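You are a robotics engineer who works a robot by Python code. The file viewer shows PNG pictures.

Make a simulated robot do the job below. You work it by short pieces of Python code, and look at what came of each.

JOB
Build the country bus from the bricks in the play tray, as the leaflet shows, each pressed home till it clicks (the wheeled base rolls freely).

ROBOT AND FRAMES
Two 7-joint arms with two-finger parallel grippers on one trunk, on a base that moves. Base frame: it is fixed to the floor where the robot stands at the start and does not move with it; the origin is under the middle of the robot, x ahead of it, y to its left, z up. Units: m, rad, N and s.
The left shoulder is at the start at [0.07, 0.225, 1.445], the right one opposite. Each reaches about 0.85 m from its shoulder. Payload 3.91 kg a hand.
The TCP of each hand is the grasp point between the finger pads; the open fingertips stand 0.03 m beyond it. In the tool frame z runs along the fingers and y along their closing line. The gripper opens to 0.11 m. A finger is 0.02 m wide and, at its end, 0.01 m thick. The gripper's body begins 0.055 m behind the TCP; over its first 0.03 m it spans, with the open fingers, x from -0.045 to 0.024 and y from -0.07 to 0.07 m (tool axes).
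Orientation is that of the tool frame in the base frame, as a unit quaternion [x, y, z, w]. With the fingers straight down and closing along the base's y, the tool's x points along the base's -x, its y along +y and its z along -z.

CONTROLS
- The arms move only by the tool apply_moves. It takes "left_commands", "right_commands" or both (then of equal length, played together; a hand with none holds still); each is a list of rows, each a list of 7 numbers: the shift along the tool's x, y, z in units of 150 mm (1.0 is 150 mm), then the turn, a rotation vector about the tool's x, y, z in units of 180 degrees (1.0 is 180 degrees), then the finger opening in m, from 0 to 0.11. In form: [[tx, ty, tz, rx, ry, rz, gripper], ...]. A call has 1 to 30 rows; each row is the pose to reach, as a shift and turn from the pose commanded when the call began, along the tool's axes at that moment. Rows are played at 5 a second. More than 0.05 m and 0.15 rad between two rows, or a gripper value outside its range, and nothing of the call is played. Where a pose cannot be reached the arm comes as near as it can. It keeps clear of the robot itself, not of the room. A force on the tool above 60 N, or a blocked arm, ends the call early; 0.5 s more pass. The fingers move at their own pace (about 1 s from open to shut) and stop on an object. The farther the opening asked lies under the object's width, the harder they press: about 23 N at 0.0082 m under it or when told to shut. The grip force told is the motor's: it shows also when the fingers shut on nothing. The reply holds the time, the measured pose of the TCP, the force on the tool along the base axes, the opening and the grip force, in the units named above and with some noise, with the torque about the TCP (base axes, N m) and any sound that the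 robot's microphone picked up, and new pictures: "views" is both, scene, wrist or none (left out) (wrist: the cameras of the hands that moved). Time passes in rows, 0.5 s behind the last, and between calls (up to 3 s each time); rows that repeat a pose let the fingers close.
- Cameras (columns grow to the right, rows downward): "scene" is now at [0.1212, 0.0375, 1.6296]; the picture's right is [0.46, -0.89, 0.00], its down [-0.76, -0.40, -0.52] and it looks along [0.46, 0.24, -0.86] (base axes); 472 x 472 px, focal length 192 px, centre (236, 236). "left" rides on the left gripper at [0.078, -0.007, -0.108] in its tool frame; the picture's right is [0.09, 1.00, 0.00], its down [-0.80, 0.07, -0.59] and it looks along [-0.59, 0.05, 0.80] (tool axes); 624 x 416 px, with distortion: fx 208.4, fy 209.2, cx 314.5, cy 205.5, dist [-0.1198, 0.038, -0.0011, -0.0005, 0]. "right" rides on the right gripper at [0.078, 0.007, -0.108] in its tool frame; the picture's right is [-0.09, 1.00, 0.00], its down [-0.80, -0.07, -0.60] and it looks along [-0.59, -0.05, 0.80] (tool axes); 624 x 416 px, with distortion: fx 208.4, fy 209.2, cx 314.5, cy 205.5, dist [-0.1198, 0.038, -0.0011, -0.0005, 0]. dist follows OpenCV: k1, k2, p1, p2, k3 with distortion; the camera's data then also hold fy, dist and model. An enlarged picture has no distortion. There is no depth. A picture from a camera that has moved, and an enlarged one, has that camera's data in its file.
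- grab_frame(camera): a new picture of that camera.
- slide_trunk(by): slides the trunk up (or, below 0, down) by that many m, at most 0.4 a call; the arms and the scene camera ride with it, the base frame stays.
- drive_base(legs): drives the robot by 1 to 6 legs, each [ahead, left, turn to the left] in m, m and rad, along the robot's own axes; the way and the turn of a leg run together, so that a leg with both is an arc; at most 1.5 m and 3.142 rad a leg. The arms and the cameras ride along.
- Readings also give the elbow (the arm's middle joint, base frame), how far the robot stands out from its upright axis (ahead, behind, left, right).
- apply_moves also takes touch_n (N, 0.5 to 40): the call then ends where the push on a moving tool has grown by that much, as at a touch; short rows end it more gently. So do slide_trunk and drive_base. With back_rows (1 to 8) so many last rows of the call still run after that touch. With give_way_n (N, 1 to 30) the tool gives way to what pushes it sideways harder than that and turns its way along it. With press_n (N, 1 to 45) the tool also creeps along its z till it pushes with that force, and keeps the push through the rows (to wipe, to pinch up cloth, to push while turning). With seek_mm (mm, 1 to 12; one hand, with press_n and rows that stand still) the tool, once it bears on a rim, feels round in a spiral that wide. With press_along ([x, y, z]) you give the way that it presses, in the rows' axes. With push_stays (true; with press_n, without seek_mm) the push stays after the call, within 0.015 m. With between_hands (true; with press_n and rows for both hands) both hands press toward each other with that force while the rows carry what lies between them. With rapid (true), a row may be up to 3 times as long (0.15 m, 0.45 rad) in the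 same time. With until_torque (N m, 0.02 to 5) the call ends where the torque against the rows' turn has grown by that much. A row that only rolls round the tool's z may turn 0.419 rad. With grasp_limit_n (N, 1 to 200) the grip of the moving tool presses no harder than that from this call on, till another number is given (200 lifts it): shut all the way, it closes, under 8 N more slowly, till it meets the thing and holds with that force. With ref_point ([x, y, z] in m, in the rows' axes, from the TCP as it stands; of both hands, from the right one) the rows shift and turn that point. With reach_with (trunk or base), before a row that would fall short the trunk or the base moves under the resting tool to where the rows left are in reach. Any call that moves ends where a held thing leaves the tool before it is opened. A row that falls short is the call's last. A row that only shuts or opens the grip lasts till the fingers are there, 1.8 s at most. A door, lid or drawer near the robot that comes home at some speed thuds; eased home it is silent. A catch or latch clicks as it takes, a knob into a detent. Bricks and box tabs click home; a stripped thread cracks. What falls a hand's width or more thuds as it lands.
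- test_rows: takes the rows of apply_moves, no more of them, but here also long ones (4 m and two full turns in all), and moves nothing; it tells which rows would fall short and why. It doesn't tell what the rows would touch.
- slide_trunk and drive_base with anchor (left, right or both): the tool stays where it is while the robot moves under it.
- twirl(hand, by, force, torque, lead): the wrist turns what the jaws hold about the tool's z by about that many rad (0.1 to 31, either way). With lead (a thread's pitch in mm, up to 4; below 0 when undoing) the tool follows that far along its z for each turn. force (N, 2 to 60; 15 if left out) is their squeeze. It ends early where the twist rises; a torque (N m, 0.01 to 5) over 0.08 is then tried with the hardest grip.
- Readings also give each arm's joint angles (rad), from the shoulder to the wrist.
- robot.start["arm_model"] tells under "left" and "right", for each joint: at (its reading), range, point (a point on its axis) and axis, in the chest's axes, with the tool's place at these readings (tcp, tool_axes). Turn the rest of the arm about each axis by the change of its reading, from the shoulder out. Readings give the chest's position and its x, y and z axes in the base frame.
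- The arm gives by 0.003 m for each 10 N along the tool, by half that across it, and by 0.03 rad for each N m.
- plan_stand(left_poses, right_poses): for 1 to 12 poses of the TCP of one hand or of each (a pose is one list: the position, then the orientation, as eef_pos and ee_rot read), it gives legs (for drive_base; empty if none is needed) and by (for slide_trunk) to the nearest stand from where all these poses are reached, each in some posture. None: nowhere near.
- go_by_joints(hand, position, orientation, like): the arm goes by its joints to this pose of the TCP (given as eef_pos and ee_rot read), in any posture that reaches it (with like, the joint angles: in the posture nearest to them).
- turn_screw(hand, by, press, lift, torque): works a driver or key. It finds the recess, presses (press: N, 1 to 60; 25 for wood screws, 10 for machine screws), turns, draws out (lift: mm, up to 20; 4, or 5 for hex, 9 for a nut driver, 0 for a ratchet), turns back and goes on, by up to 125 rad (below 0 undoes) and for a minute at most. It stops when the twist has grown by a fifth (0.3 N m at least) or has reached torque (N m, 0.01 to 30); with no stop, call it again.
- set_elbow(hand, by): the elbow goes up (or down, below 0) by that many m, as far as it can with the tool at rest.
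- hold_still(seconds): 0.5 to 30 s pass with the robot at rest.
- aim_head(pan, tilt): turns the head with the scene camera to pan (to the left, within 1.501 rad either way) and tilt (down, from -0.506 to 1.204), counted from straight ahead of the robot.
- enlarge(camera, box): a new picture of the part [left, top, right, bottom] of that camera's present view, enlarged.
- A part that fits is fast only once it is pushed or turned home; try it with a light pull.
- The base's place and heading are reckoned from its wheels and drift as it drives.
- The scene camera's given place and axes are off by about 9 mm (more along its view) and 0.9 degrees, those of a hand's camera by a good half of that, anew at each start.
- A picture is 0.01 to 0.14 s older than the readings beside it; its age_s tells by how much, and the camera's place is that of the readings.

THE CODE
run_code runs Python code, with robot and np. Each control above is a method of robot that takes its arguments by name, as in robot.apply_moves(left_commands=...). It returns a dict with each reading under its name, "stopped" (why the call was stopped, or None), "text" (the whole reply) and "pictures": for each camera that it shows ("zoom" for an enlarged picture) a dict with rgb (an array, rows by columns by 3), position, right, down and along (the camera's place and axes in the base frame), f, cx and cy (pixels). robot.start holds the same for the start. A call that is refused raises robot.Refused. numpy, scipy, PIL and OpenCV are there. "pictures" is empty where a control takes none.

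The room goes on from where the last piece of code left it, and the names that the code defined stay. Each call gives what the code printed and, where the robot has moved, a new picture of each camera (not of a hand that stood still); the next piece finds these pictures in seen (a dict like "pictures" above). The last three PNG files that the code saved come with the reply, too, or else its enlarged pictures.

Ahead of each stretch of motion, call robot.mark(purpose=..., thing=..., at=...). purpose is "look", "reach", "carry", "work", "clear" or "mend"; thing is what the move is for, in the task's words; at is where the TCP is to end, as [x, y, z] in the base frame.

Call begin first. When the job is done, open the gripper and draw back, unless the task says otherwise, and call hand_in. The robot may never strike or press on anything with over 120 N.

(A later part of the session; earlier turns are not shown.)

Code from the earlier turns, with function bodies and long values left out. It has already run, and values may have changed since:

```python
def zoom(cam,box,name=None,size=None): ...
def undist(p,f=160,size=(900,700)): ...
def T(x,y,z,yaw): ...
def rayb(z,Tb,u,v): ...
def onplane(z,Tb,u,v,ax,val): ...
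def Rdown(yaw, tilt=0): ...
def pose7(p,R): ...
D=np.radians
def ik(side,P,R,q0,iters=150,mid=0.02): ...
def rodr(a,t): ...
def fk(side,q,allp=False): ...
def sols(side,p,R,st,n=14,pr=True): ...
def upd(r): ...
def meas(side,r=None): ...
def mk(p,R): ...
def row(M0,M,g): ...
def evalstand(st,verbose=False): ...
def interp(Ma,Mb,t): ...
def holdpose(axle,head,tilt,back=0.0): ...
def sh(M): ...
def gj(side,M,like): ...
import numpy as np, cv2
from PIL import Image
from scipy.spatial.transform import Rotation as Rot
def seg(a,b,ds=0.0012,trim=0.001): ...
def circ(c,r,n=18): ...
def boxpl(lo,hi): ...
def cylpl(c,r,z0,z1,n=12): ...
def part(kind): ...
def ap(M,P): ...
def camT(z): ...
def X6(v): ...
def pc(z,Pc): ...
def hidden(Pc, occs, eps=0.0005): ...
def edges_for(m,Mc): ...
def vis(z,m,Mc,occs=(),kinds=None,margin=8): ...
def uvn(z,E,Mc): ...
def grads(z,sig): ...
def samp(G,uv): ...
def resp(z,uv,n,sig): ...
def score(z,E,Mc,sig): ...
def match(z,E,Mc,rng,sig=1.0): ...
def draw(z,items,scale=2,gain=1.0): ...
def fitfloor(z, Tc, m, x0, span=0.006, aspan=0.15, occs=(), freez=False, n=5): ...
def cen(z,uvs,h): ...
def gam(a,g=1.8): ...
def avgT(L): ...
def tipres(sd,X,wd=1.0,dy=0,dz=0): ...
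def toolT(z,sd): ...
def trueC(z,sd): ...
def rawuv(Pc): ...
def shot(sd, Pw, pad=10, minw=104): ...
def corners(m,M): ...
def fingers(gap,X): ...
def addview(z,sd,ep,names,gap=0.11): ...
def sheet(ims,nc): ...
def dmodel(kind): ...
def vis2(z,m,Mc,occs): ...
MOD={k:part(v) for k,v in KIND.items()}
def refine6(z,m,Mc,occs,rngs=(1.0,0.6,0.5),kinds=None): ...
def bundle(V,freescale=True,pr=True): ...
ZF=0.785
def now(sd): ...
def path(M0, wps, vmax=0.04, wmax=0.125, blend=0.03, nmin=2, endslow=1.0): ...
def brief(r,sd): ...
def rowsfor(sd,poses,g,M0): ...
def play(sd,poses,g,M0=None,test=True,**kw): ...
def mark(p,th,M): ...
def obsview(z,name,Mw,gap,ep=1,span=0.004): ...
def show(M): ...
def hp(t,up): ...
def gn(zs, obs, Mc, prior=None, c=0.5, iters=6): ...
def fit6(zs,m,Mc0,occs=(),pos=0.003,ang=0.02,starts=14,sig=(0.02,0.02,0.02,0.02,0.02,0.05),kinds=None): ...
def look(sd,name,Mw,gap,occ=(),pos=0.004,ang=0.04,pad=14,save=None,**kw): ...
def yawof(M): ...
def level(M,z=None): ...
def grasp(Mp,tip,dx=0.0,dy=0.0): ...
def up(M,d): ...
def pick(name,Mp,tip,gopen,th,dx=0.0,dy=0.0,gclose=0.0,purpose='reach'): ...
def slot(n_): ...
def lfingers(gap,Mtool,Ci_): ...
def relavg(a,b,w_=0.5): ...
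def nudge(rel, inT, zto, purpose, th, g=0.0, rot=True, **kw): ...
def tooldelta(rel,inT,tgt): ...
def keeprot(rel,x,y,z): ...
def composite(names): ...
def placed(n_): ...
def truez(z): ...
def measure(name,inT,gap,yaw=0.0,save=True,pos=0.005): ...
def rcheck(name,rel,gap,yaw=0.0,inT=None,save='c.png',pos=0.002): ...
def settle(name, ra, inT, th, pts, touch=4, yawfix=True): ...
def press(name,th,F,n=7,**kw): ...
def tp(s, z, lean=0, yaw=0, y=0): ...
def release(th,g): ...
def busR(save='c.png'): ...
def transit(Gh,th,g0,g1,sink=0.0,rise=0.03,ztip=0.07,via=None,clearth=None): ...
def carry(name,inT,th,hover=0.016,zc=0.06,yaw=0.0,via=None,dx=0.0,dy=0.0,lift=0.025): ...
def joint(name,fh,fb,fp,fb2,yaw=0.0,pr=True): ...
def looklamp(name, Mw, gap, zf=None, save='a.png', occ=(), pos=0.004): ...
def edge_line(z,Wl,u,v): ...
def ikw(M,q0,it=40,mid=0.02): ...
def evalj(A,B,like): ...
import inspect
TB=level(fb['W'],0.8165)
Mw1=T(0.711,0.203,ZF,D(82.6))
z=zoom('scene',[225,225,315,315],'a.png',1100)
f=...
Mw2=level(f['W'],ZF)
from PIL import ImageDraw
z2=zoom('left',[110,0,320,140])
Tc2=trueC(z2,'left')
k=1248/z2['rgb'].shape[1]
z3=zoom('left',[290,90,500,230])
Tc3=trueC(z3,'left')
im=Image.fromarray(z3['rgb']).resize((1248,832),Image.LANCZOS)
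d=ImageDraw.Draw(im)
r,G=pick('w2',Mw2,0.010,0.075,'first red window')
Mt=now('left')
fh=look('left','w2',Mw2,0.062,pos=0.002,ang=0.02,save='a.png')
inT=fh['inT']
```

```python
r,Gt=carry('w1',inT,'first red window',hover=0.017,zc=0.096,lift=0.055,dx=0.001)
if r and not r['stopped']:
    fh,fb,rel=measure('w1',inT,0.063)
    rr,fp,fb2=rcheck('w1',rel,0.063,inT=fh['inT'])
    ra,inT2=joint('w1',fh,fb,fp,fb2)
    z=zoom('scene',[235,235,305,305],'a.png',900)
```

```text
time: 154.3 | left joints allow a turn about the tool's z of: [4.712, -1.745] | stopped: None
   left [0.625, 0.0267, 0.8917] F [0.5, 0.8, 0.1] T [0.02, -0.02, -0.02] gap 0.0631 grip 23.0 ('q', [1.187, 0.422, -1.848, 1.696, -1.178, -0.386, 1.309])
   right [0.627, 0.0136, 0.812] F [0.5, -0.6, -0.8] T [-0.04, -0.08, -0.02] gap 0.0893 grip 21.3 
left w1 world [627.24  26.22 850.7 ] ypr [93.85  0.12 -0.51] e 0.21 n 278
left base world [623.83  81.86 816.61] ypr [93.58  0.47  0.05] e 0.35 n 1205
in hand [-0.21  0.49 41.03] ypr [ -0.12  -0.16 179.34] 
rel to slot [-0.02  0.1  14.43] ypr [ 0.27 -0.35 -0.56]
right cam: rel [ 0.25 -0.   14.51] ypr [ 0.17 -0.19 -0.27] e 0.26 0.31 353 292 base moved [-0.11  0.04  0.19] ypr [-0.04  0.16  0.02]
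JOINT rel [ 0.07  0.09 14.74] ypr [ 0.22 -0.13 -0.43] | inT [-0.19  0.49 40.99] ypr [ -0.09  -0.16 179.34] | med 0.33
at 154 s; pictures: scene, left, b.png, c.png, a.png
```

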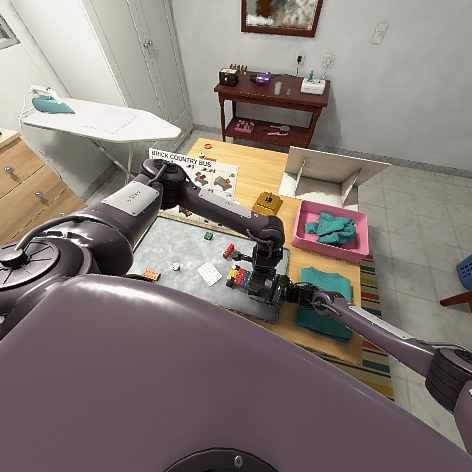

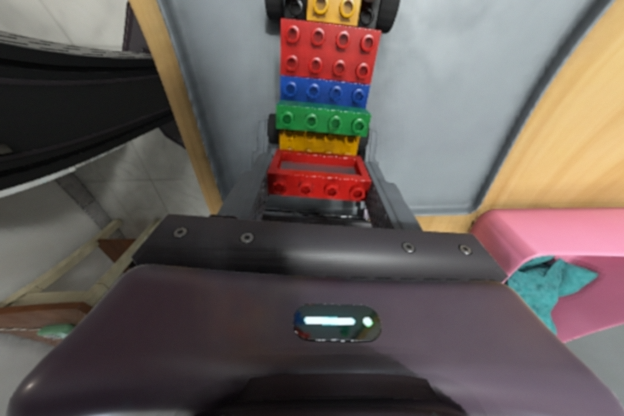

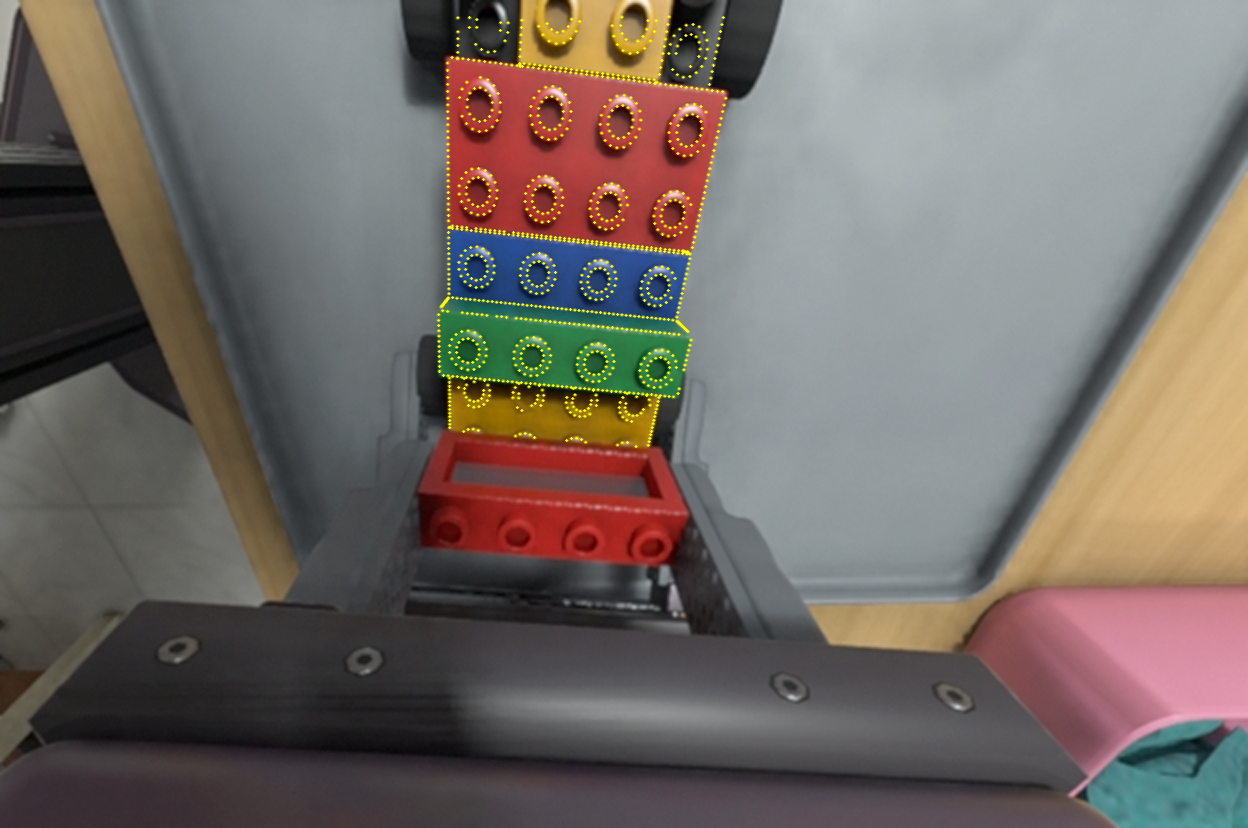

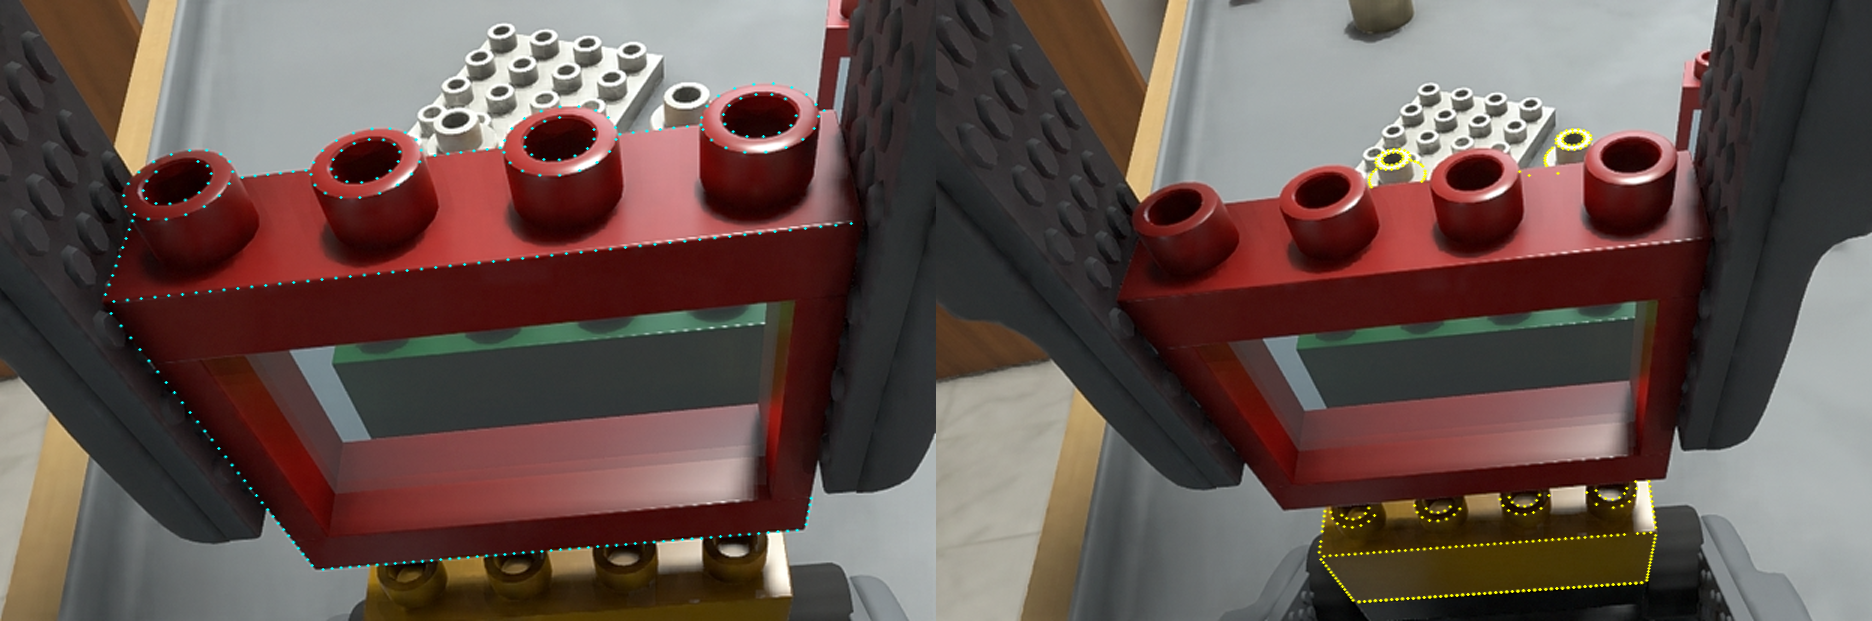

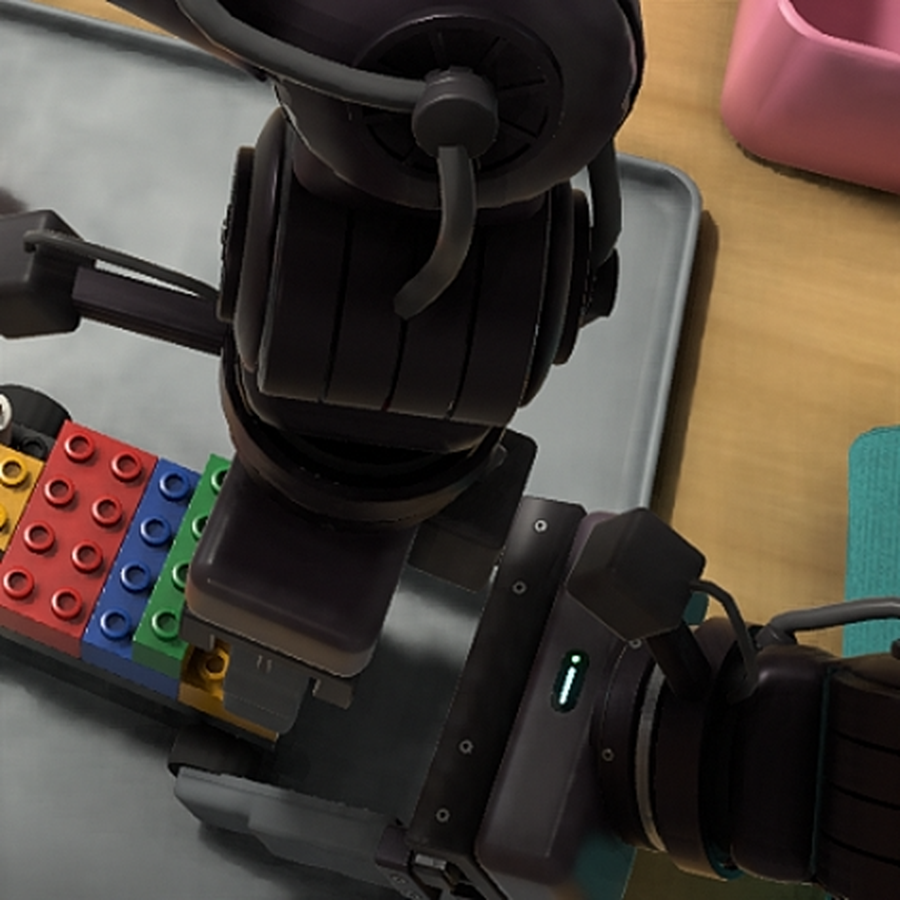

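```python
r=settle('w1',ra,inT2,'first red window',[(0.0004,0,0.0095),(0.0005,0,0.006),(0.0005,0,0.0035),(0.0006,0,0.001),(0.0006,0,-0.002)],touch=3.5)
TB=level(fb['W'],0.8165)
fh,fb,rel=measure('w1',inT2,0.063,save=False,pos=0.003)
rr,fp,fb2=rcheck('w1',rel,0.063,inT=fh['inT'])
ra,inT2=joint('w1',fh,fb,fp,fb2)
```

```text
time: 155.9 | left joints allow a turn about the tool's z of: [4.712, -1.92] | stopped in row 5 (left hand): the force on the tool changed by as much as was asked; the commanded pose now lies on the row's line, as far along as the tool got | stopped: stopped in row 5 (left hand): the force on the tool changed by as much as was asked; the commanded pose now lies on the row's line, as far along as the tool got
   left [0.6264, 0.0272, 0.8794] F [-0.1, -0.4, 0.5] T [0.03, 0.02, -0.01] gap 0.0631 grip 23.2 ('q', [1.166, 0.415, -1.854, 1.66, -1.152, -0.384, 1.276])
   right [0.6272, 0.0137, 0.8118] F [0.7, 0.0, 0.6] T [-0.03, -0.03, 0.0] gap 0.0893 grip 21.8 
left w1 world [627.96  25.67 840.27] ypr [93.81  0.45 -0.04] e 0.18 n 283
left base world [624.38  81.38 817.57] ypr [93.63  0.45  0.04] e 0.36 n 1139
in hand [-0.16  0.49 40.99] ypr [ -0.09  -0.21 179.38] 
rel to slot [-0.   -0.03  3.06] ypr [ 0.19  0.   -0.09]
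right cam: rel [ 0.08 -0.16  2.86] ypr [0.03 0.14 0.04] e 0.26 0.28 678 292 base moved [-0.32 -0.01  0.46] ypr [-0.05  0.13  0.04]
JOINT rel [-0.01 -0.04  3.01] ypr [0.13 0.1  0.04] | inT [-0.18  0.48 41.04] ypr [ -0.04  -0.2  179.43] | med 0.32
at 156 s; pictures: scene, left, c.png
```

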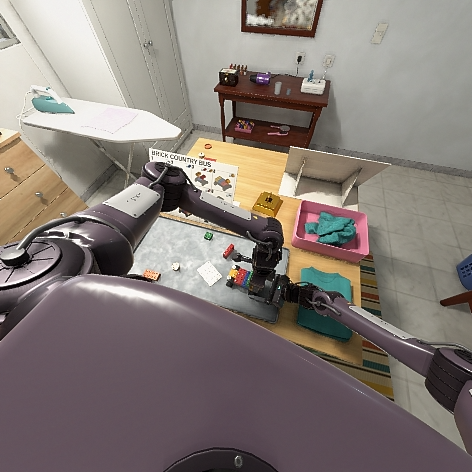

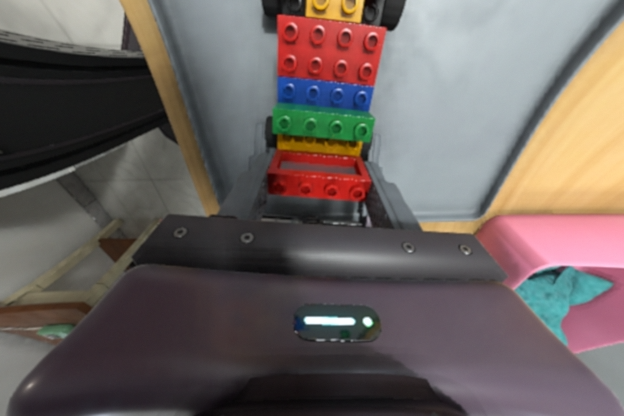

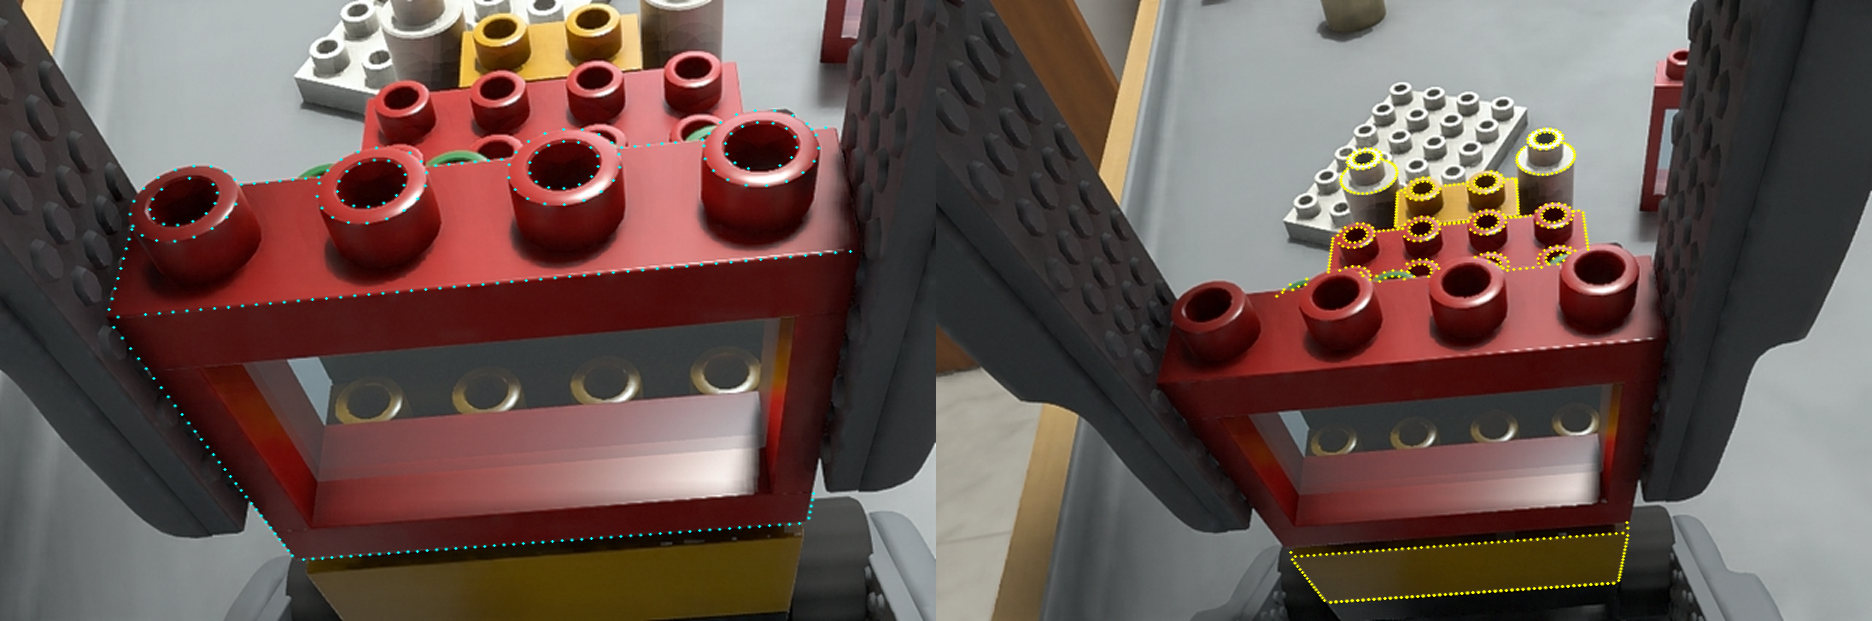

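```python
def press2(th,F,n,fx=0.0,fy=0.0,**kw):
    M=now('left');mark('work',th,up(M,-0.003))
    rows=[[fx/0.15*min(1,(i+1)/3),fy/0.15*min(1,(i+1)/3),0,0,0,0,0.0] for i in range(n)]
    r=upd(robot.apply_moves(left_commands=rows,press_n=F,**kw));brief(r,'left');return r
r=press2('first red window',20,7,fx=0.0017)
fh,fb,rel=measure('w1',inT2,0.063,save=False,pos=0.003)
rr,fp,fb2=rcheck('w1',rel,0.063,inT=fh['inT'])
ra,inT3=joint('w1',fh,fb,fp,fb2)
```

```text
time: 157.6 | left joints allow a turn about the tool's z of: [4.712, -1.92] | heard: click | stopped: None
   left [0.6272, 0.0251, 0.8762] F [-3.4, 0.1, 19.8] T [0.13, -0.04, -0.05] gap 0.0631 grip 22.8 ('q', [1.157, 0.412, -1.855, 1.646, -1.143, -0.387, 1.265])
   right [0.6281, 0.0128, 0.8104] F [2.0, -0.2, 0.1] T [-0.04, -0.03, 0.03] gap 0.0893 grip 21.4 
left w1 world [628.32  25.32 835.96] ypr [93.78  0.34 -0.15] e 0.18 n 284
left base world [624.78  81.13 816.68] ypr [93.57  0.25 -0.02] e 0.34 n 1113
in hand [-0.11  0.47 40.92] ypr [ -0.08  -0.17 179.4 ] 
rel to slot [ 0.   -0.06 -0.16] ypr [ 0.21  0.1  -0.13]
right cam: rel [-0.08 -0.22  0.04] ypr [-0.09  0.63 -0.25] e 0.25 0.34 796 274 base moved [-0.41 -0.05  0.8 ] ypr [-0.02 -0.39  0.05]
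JOINT rel [-0.05 -0.08  0.08] ypr [ 0.15  0.5  -0.09] | inT [-0.15  0.48 40.94] ypr [ -0.02  -0.22 179.42] | med 0.31
at 158 s; pictures: scene, left, c.png
```

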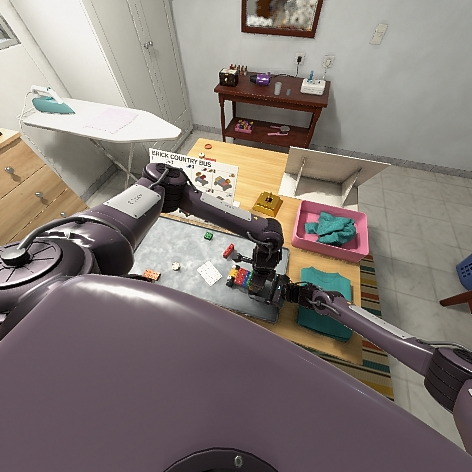

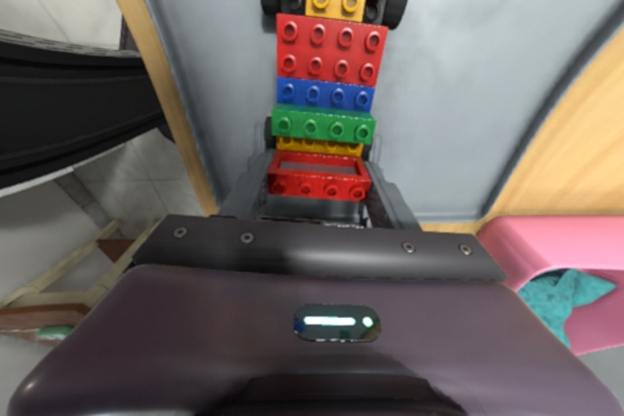

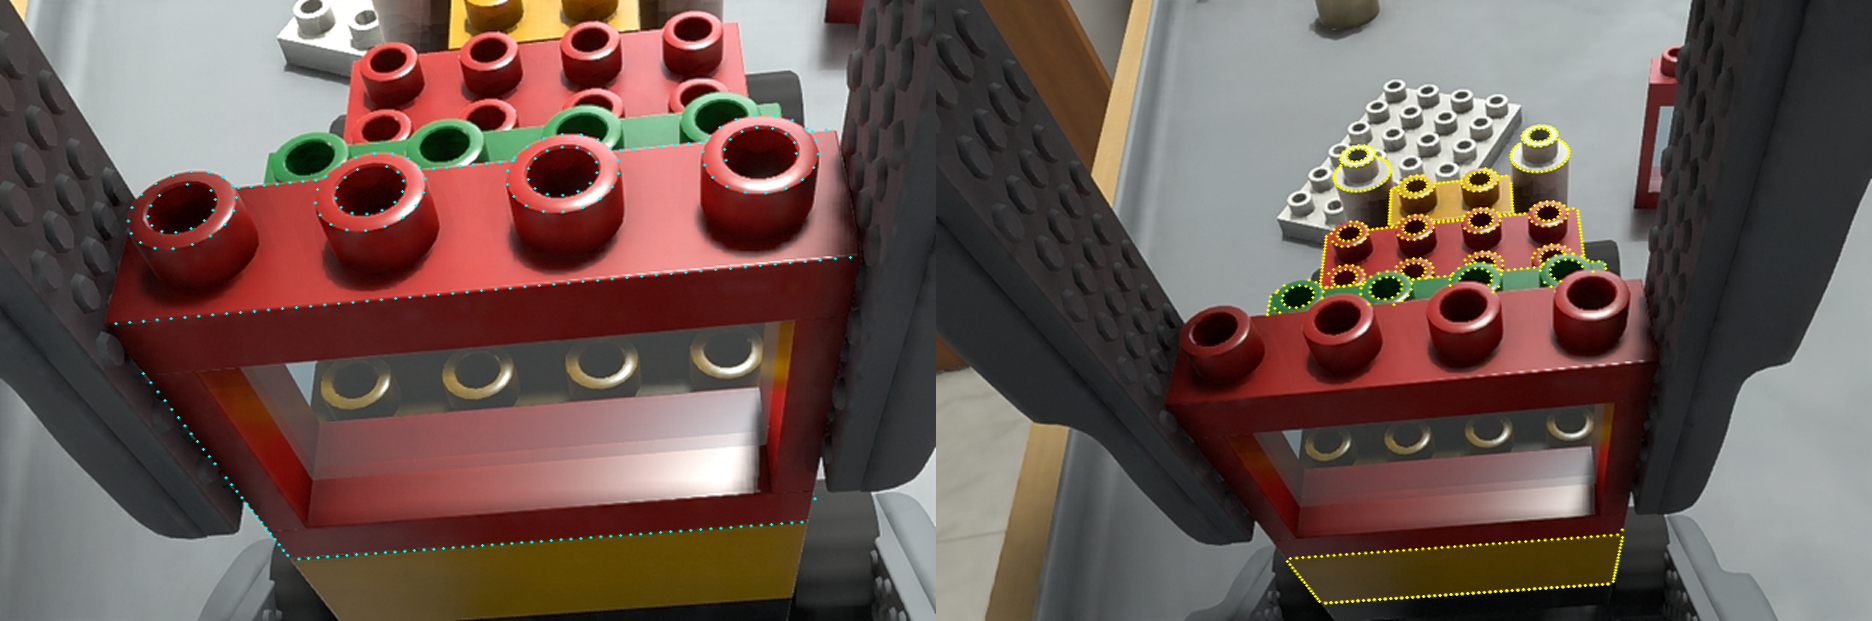

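```python
placed('w1');TB=level(fb['W'],0.8165)
r=release('first red window',0.074)
Gh=grasp(Mw1,0.052)
r=transit(Gh,'second red window',0.074,0.076,sink=0.005,rise=0.04)
if r and not r['stopped']:
    f=look('left','w2',Mw1,0.076,pos=0.005,ang=0.03,save='a.png')
    busR()
```

```text
time: 160.1 | left joints allow a turn about the tool's z of: [4.712, -1.92] | stopped: None
   left [0.6267, 0.0275, 0.8765] F [0.5, 0.1, 0.1] T [-0.01, 0.01, 0.0] gap 0.0742 grip 0.0 ('q', [1.157, 0.415, -1.854, 1.655, -1.147, -0.391, 1.269])
   right [0.628, 0.0129, 0.8108] F [0.0, 0.2, 0.5] T [0.02, -0.02, 0.0] gap 0.0893 grip 21.8 
time: 162.8 | left joints allow a turn about the tool's z of: [3.84, -2.618] | stopped: None
   left [0.7102, 0.2073, 0.8634] F [-0.8, -0.4, -0.1] T [0.02, 0.0, -0.02] gap 0.0762 grip 0.1 ('q', [1.22, 0.759, -1.89, 1.484, -1.0, -0.197, 0.578])
   right [0.6273, 0.0136, 0.8126] F [0.1, -0.1, 1.0] T [-0.02, -0.01, 0.03] gap 0.0893 grip 21.8 
left w2 world [710.32 200.83 783.18] ypr [82.    0.03 -0.04] e 0.25 n 366
bus from right: e 0.33 1076 moved [-0.24 -0.08  0.35] ypr [0.02 0.3  0.03]
at 163 s; pictures: scene, left, a.png, c.png
```

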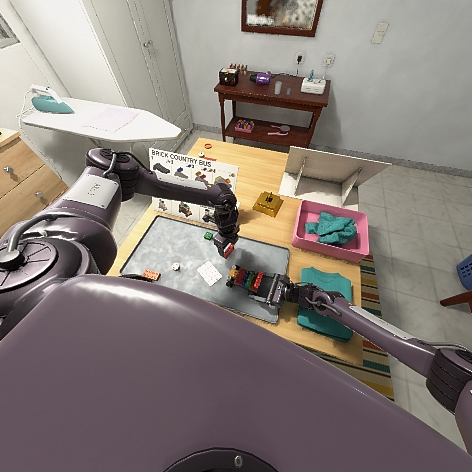

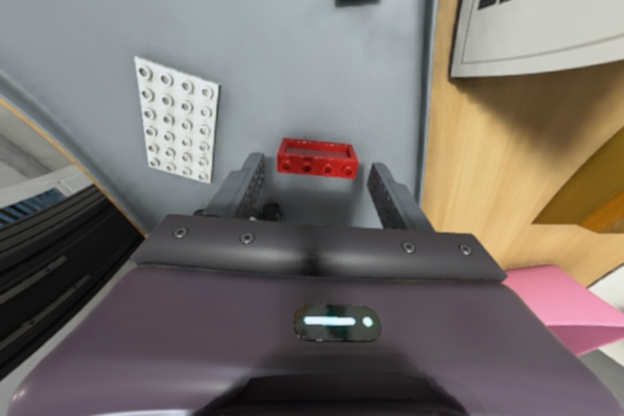

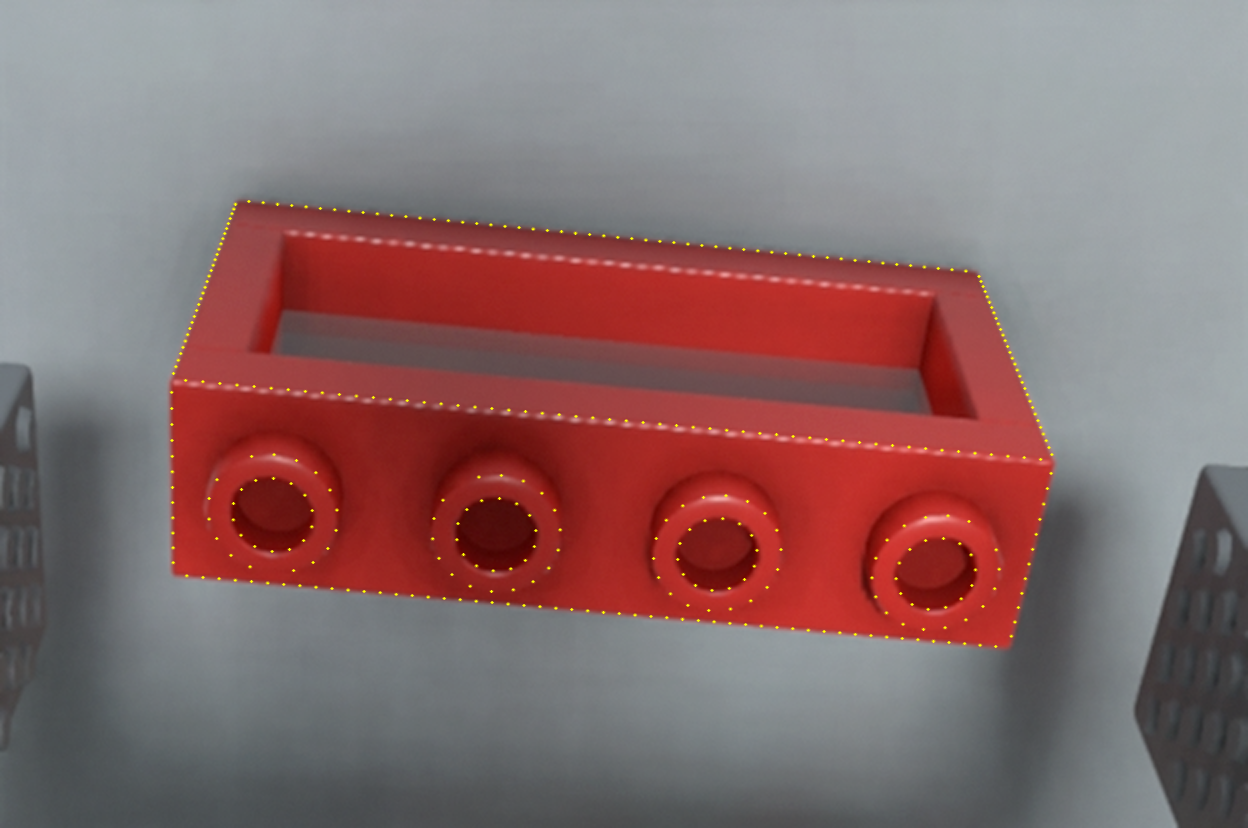

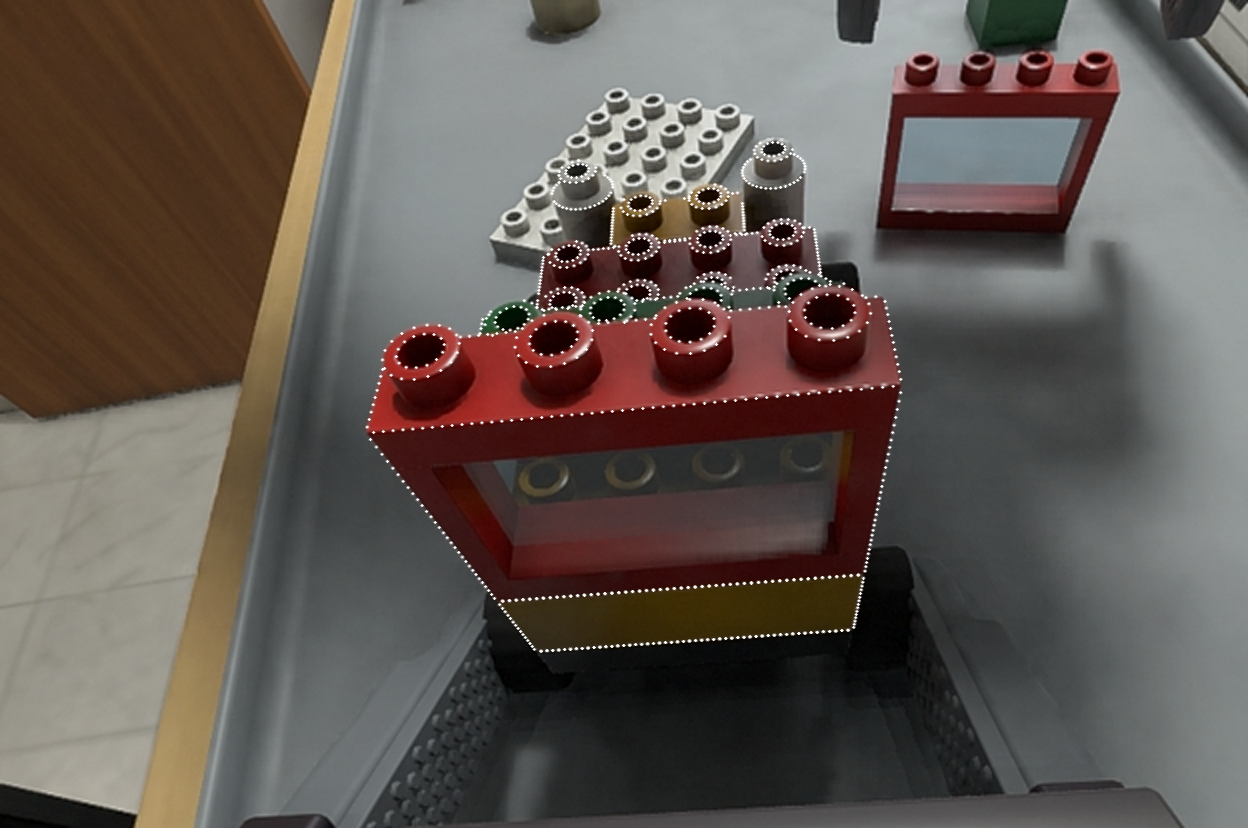

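```python
Mw1=level(f['W'])
r,G=pick('w2',Mw1,0.010,0.075,'second red window')
Mt=now('left');print(show(Mt),show(G))
fh=look('left','w2',Mw1,0.062,pos=0.002,ang=0.02,save='a.png');inT=fh['inT'];print(show(inT))
```

```text
time: 164.8 | left joints allow a turn about the tool's z of: [3.84, -2.793] | stopped: None
   left [0.7105, 0.2006, 0.825] F [1.0, -0.1, -1.0] T [0.04, -0.01, 0.01] gap 0.0758 grip 0.1 ('q', [1.161, 0.686, -1.934, 1.372, -0.908, -0.185, 0.543])
   right [0.6273, 0.0136, 0.8126] F [-0.2, 0.1, 0.1] T [-0.01, -0.04, 0.02] gap 0.0893 grip 21.5 
time: 166.1 | left joints allow a turn about the tool's z of: [3.84, -2.793] | stopped: None
   left [0.709, 0.2008, 0.8236] F [-0.1, -0.3, 0.2] T [-0.01, 0.03, 0.01] gap 0.0632 grip 23.1 ('q', [1.159, 0.684, -1.934, 1.375, -0.909, -0.192, 0.546])
   right [0.6273, 0.0135, 0.8126] F [-1.0, 0.1, 0.2] T [0.02, -0.01, 0.05] gap 0.0893 grip 22.2 
[709.92 201.04 822.93] ypr [ 82.04  -0.36 179.91] [710.32 200.83 823.18] ypr [ 82.   0. 180.]
left w2 world [710.48 201.43 781.56] ypr [82.2  -1.38 -0.26] e 0.25 n 258
[ 0.21  0.44 41.37] ypr [ -0.16   1.03 179.83]
at 166 s; pictures: scene, left, a.png
```

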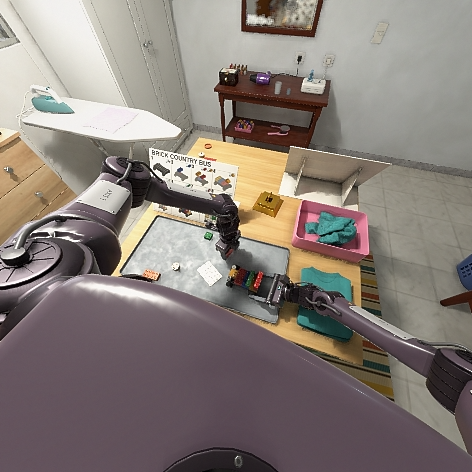

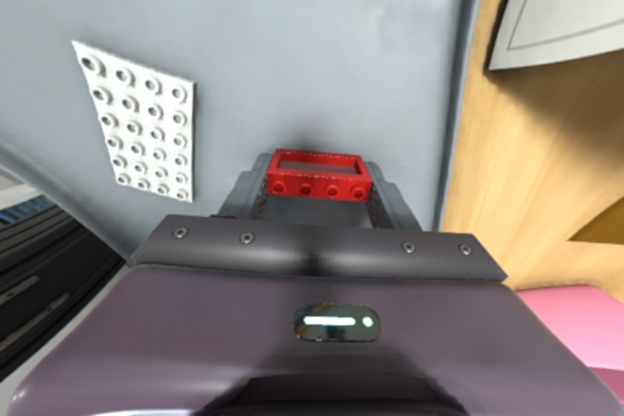

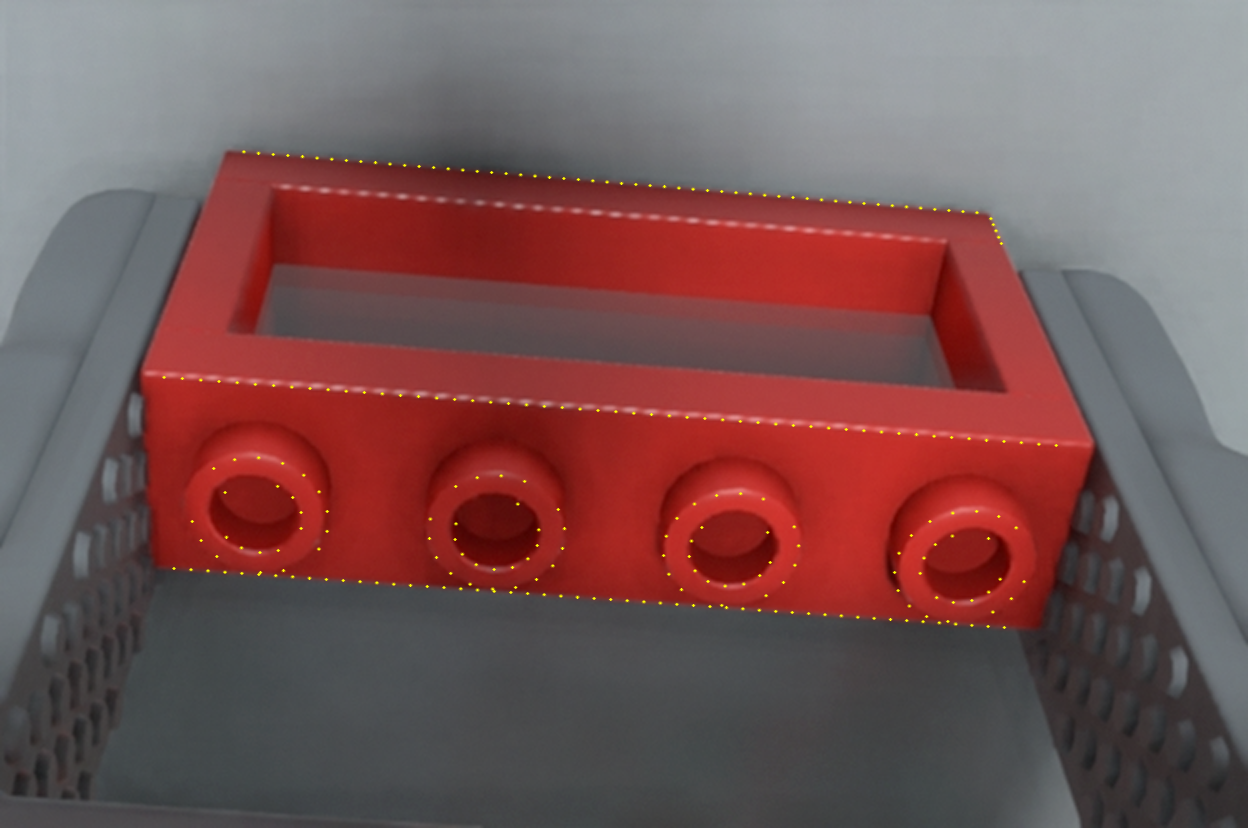

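```python
Mt=now('left');pri=mk([0.0001,0.0004,0.0405],Rot.from_euler('x',np.pi).as_matrix())
fh=look('left','w2',Mt@pri,0.063,pos=0.001,ang=0.005,starts=10,sig=(0.002,0.002,0.002,0.01,0.005,0.01));inT=fh['inT'];print(show(inT))
r,Gt=carry('w2',inT,'second red window',hover=0.017,zc=0.085,lift=0.055)
if r and not r['stopped']:
    fh,fb,rel=measure('w2',inT,0.063)
    rr,fp,fb2=rcheck('w2',rel,0.063,inT=fh['inT'])
    ra,inT2=joint('w2',fh,fb,fp,fb2)
```

```text
left w2 world [710.27 201.98 783.07] ypr [82.1  -0.36 -0.07] e 0.2 n 281
[ 0.73  0.15 39.87] ypr [  -0.06   -0.   -179.99]
time: 168.2 | left joints allow a turn about the tool's z of: [4.363, -1.92] | stopped: None
   left [0.6212, 0.1041, 0.8955] F [-0.4, -0.5, -0.2] T [-0.02, -0.01, 0.01] gap 0.0632 grip 22.9 ('q', [1.201, 0.684, -1.866, 1.836, -1.117, -0.4, 1.157])
   right [0.6273, 0.0134, 0.8127] F [0.4, 0.2, 0.0] T [-0.01, -0.05, -0.03] gap 0.0893 grip 21.6 
left w2 world [623.16 103.97 855.61] ypr [93.32 -0.38 -0.2 ] e 0.36 n 270
left base world [624.14  81.95 816.45] ypr [93.62  0.17 -0.13] e 0.39 n 754
in hand [ 0.64  0.17 40.33] ypr [  -0.01    0.75 -179.97] 
rel to slot [-2.07 -0.5  20.02] ypr [-0.3  -0.54 -0.07]
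right cam: rel [-1.75 -0.44 19.78] ypr [-0.32 -0.54 -0.05] e 0.36 0.13 963 65 base moved [-0.18 -0.09  0.21] ypr [0.   0.39 0.01]
JOINT rel [-2.04 -0.47 19.9 ] ypr [-0.29 -0.51 -0.07] | inT [ 0.63  0.15 40.43] ypr [   0.      0.82 -179.92] | med 0.36
at 168 s; pictures: scene, left, a.png, b.png, c.png
```

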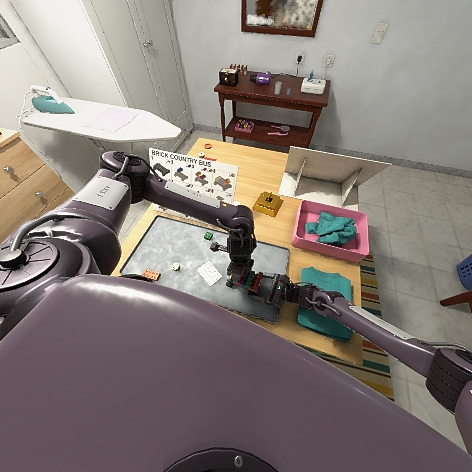

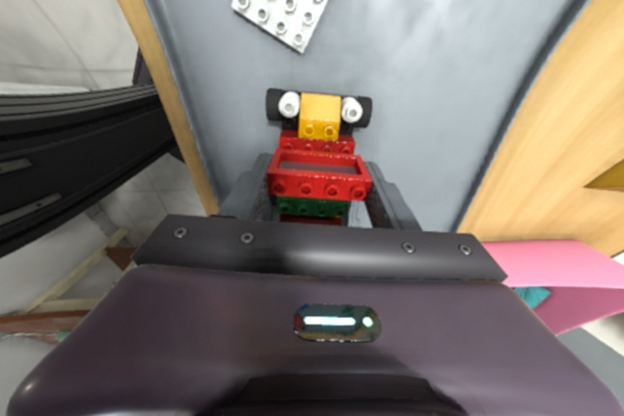

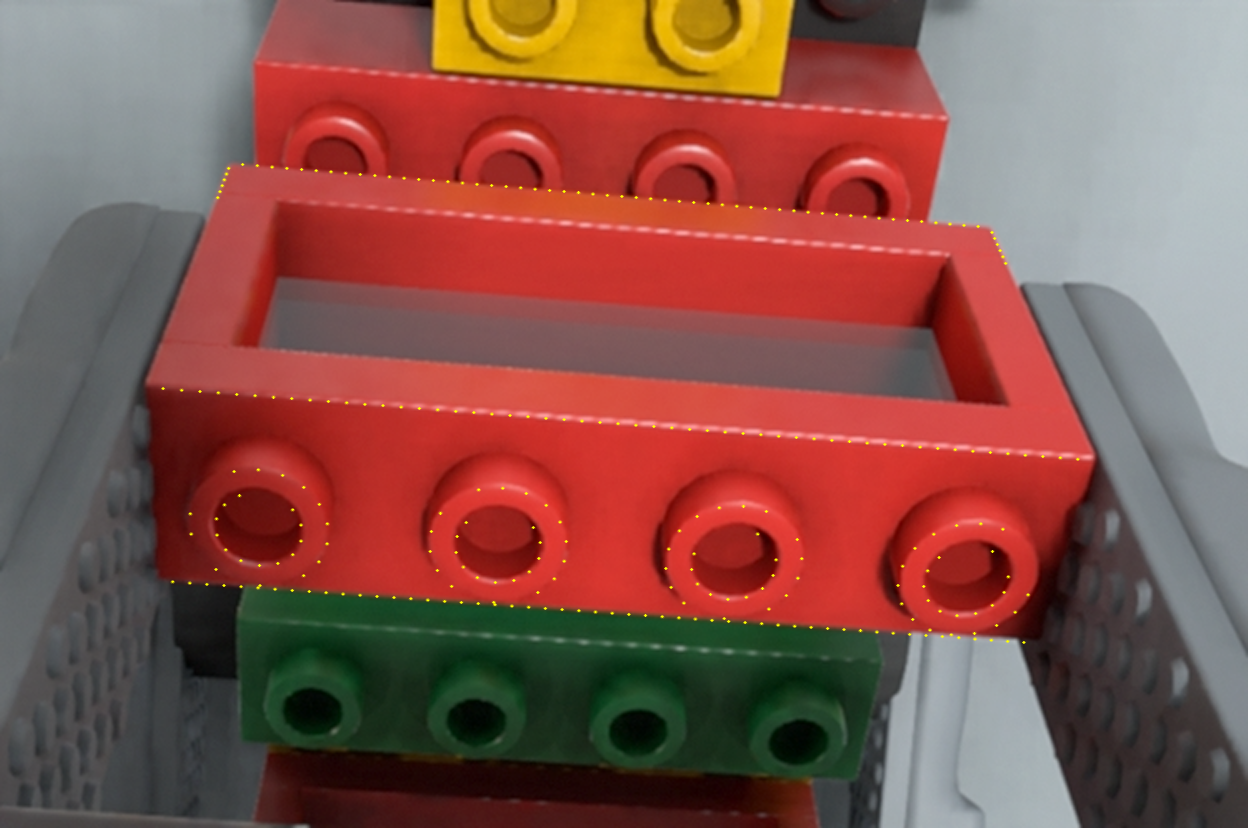

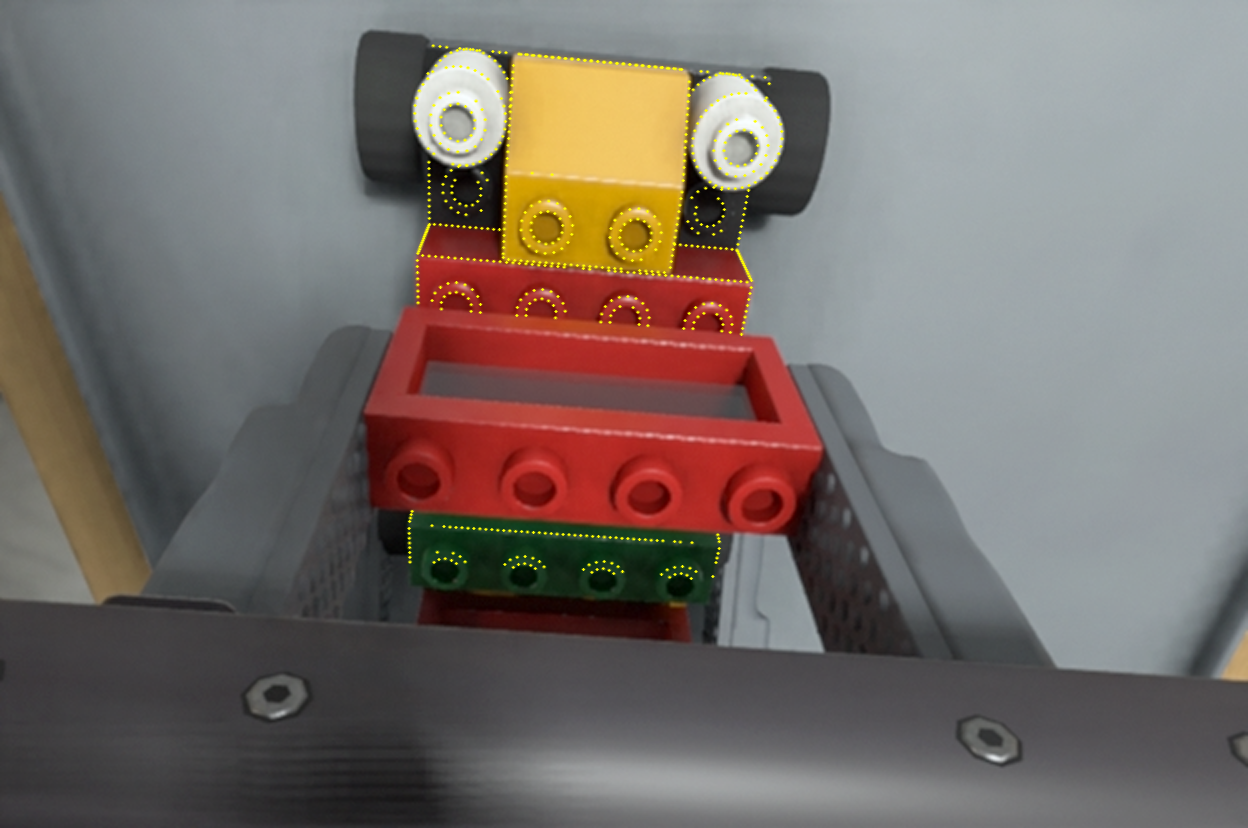

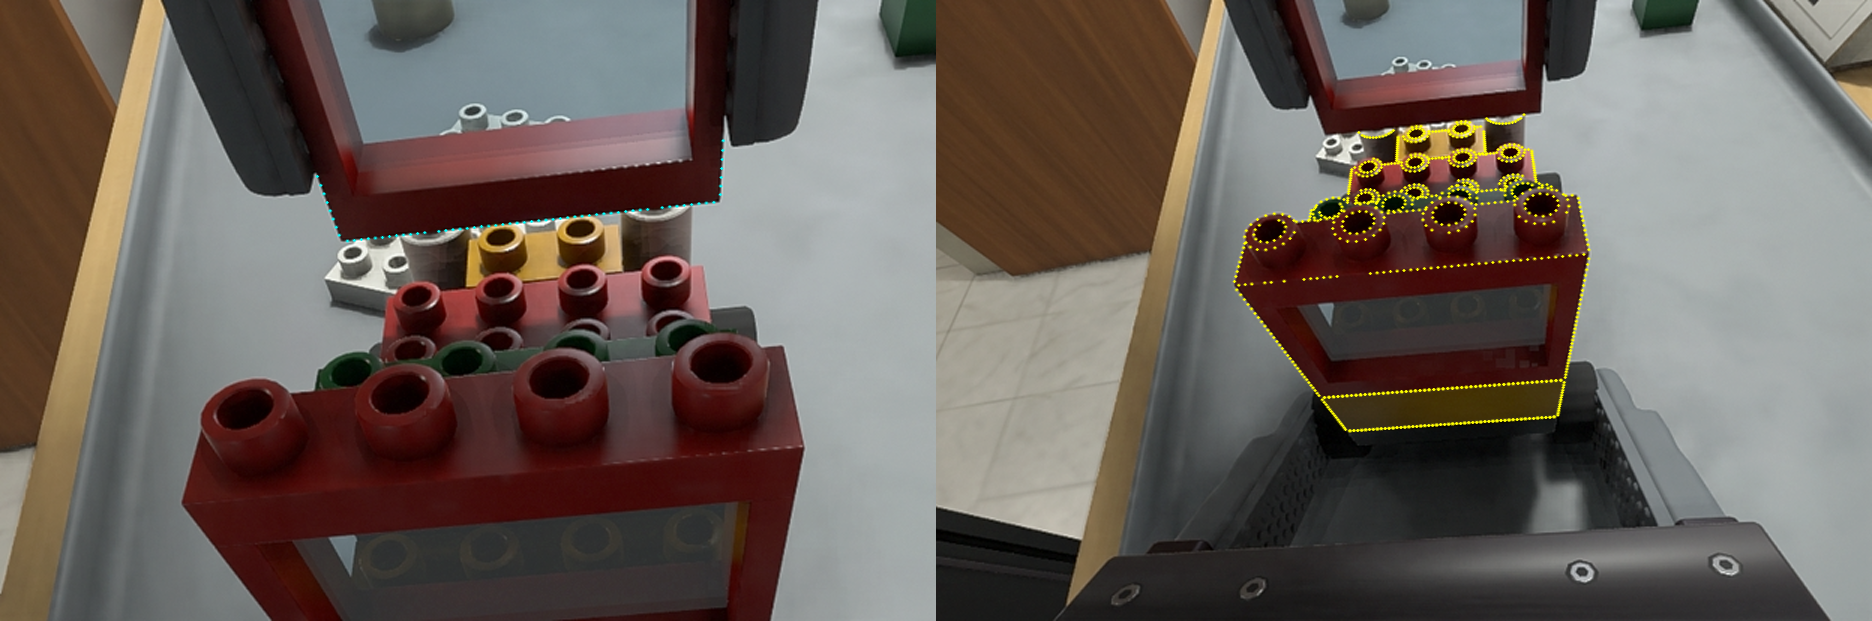

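```python
ra2=ra@X6([0,0,0,0,D(0.5),0]);inT2b=inT2@X6([0,0,0,0,D(0.5),0]);print(show(ra2),show(inT2b))
r=settle('w2',ra2,inT2b,'second red window',[(0.0002,0,0.013),(0.0003,0,0.008),(0.0003,0,0.005),(0.0003,0,0.003),(0.0003,0,0.001),(0.0003,0,-0.002)],touch=3.5)
TB=level(fb['W'],0.8165)
fh,fb,rel=measure('w2',inT2b,0.063,save=False,pos=0.003)
rr,fp,fb2=rcheck('w2',rel,0.063,inT=fh['inT'])
ra,inT2=joint('w2',fh,fb,fp,fb2)
```

```text
[-2.04 -0.47 19.9 ] ypr [-0.29 -0.01 -0.07] [ 0.63  0.15 40.43] ypr [  -0.      0.32 -179.92]
time: 169.9 | left joints allow a turn about the tool's z of: [4.363, -1.92] | stopped in row 6 (left hand): the force on the tool changed by as much as was asked; the commanded pose now lies on the row's line, as far along as the tool got | stopped: stopped in row 6 (left hand): the force on the tool changed by as much as was asked; the commanded pose now lies on the row's line, as far along as the tool got
   left [0.6202, 0.1044, 0.8808] F [-0.5, -0.7, -0.3] T [0.04, -0.02, -0.02] gap 0.0632 grip 22.5 ('q', [1.173, 0.67, -1.873, 1.791, -1.087, -0.403, 1.129])
   right [0.6275, 0.0132, 0.8126] F [0.2, 0.0, 0.2] T [0.01, 0.02, -0.01] gap 0.0893 grip 21.8 
left w2 world [623.99 105.69 839.16] ypr [93.69 -0.51  0.19] e 0.28 n 268
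left base world [624.54  82.08 816.14] ypr [93.57  0.51 -0.08] e 0.42 n 635
in hand [ 0.67  0.11 40.24] ypr [  -0.01    0.82 -179.92] 
rel to slot [-0.61 -0.96  4.02] ypr [ 0.12 -1.02  0.27]
right cam: rel [-0.86 -1.24  5.58] ypr [ 0.07 -0.61  0.45] e 0.29 0.19 684 132 base moved [-0.25  0.    0.07] ypr [ 0.08  0.43 -0.  ]
JOINT rel [-0.21 -0.91  5.16] ypr [ 0.05 -0.38  0.43] | inT [ 0.84  0.07 39.77] ypr [   0.03    0.61 -179.86] | med 0.36
at 170 s; pictures: scene, left, c.png
```

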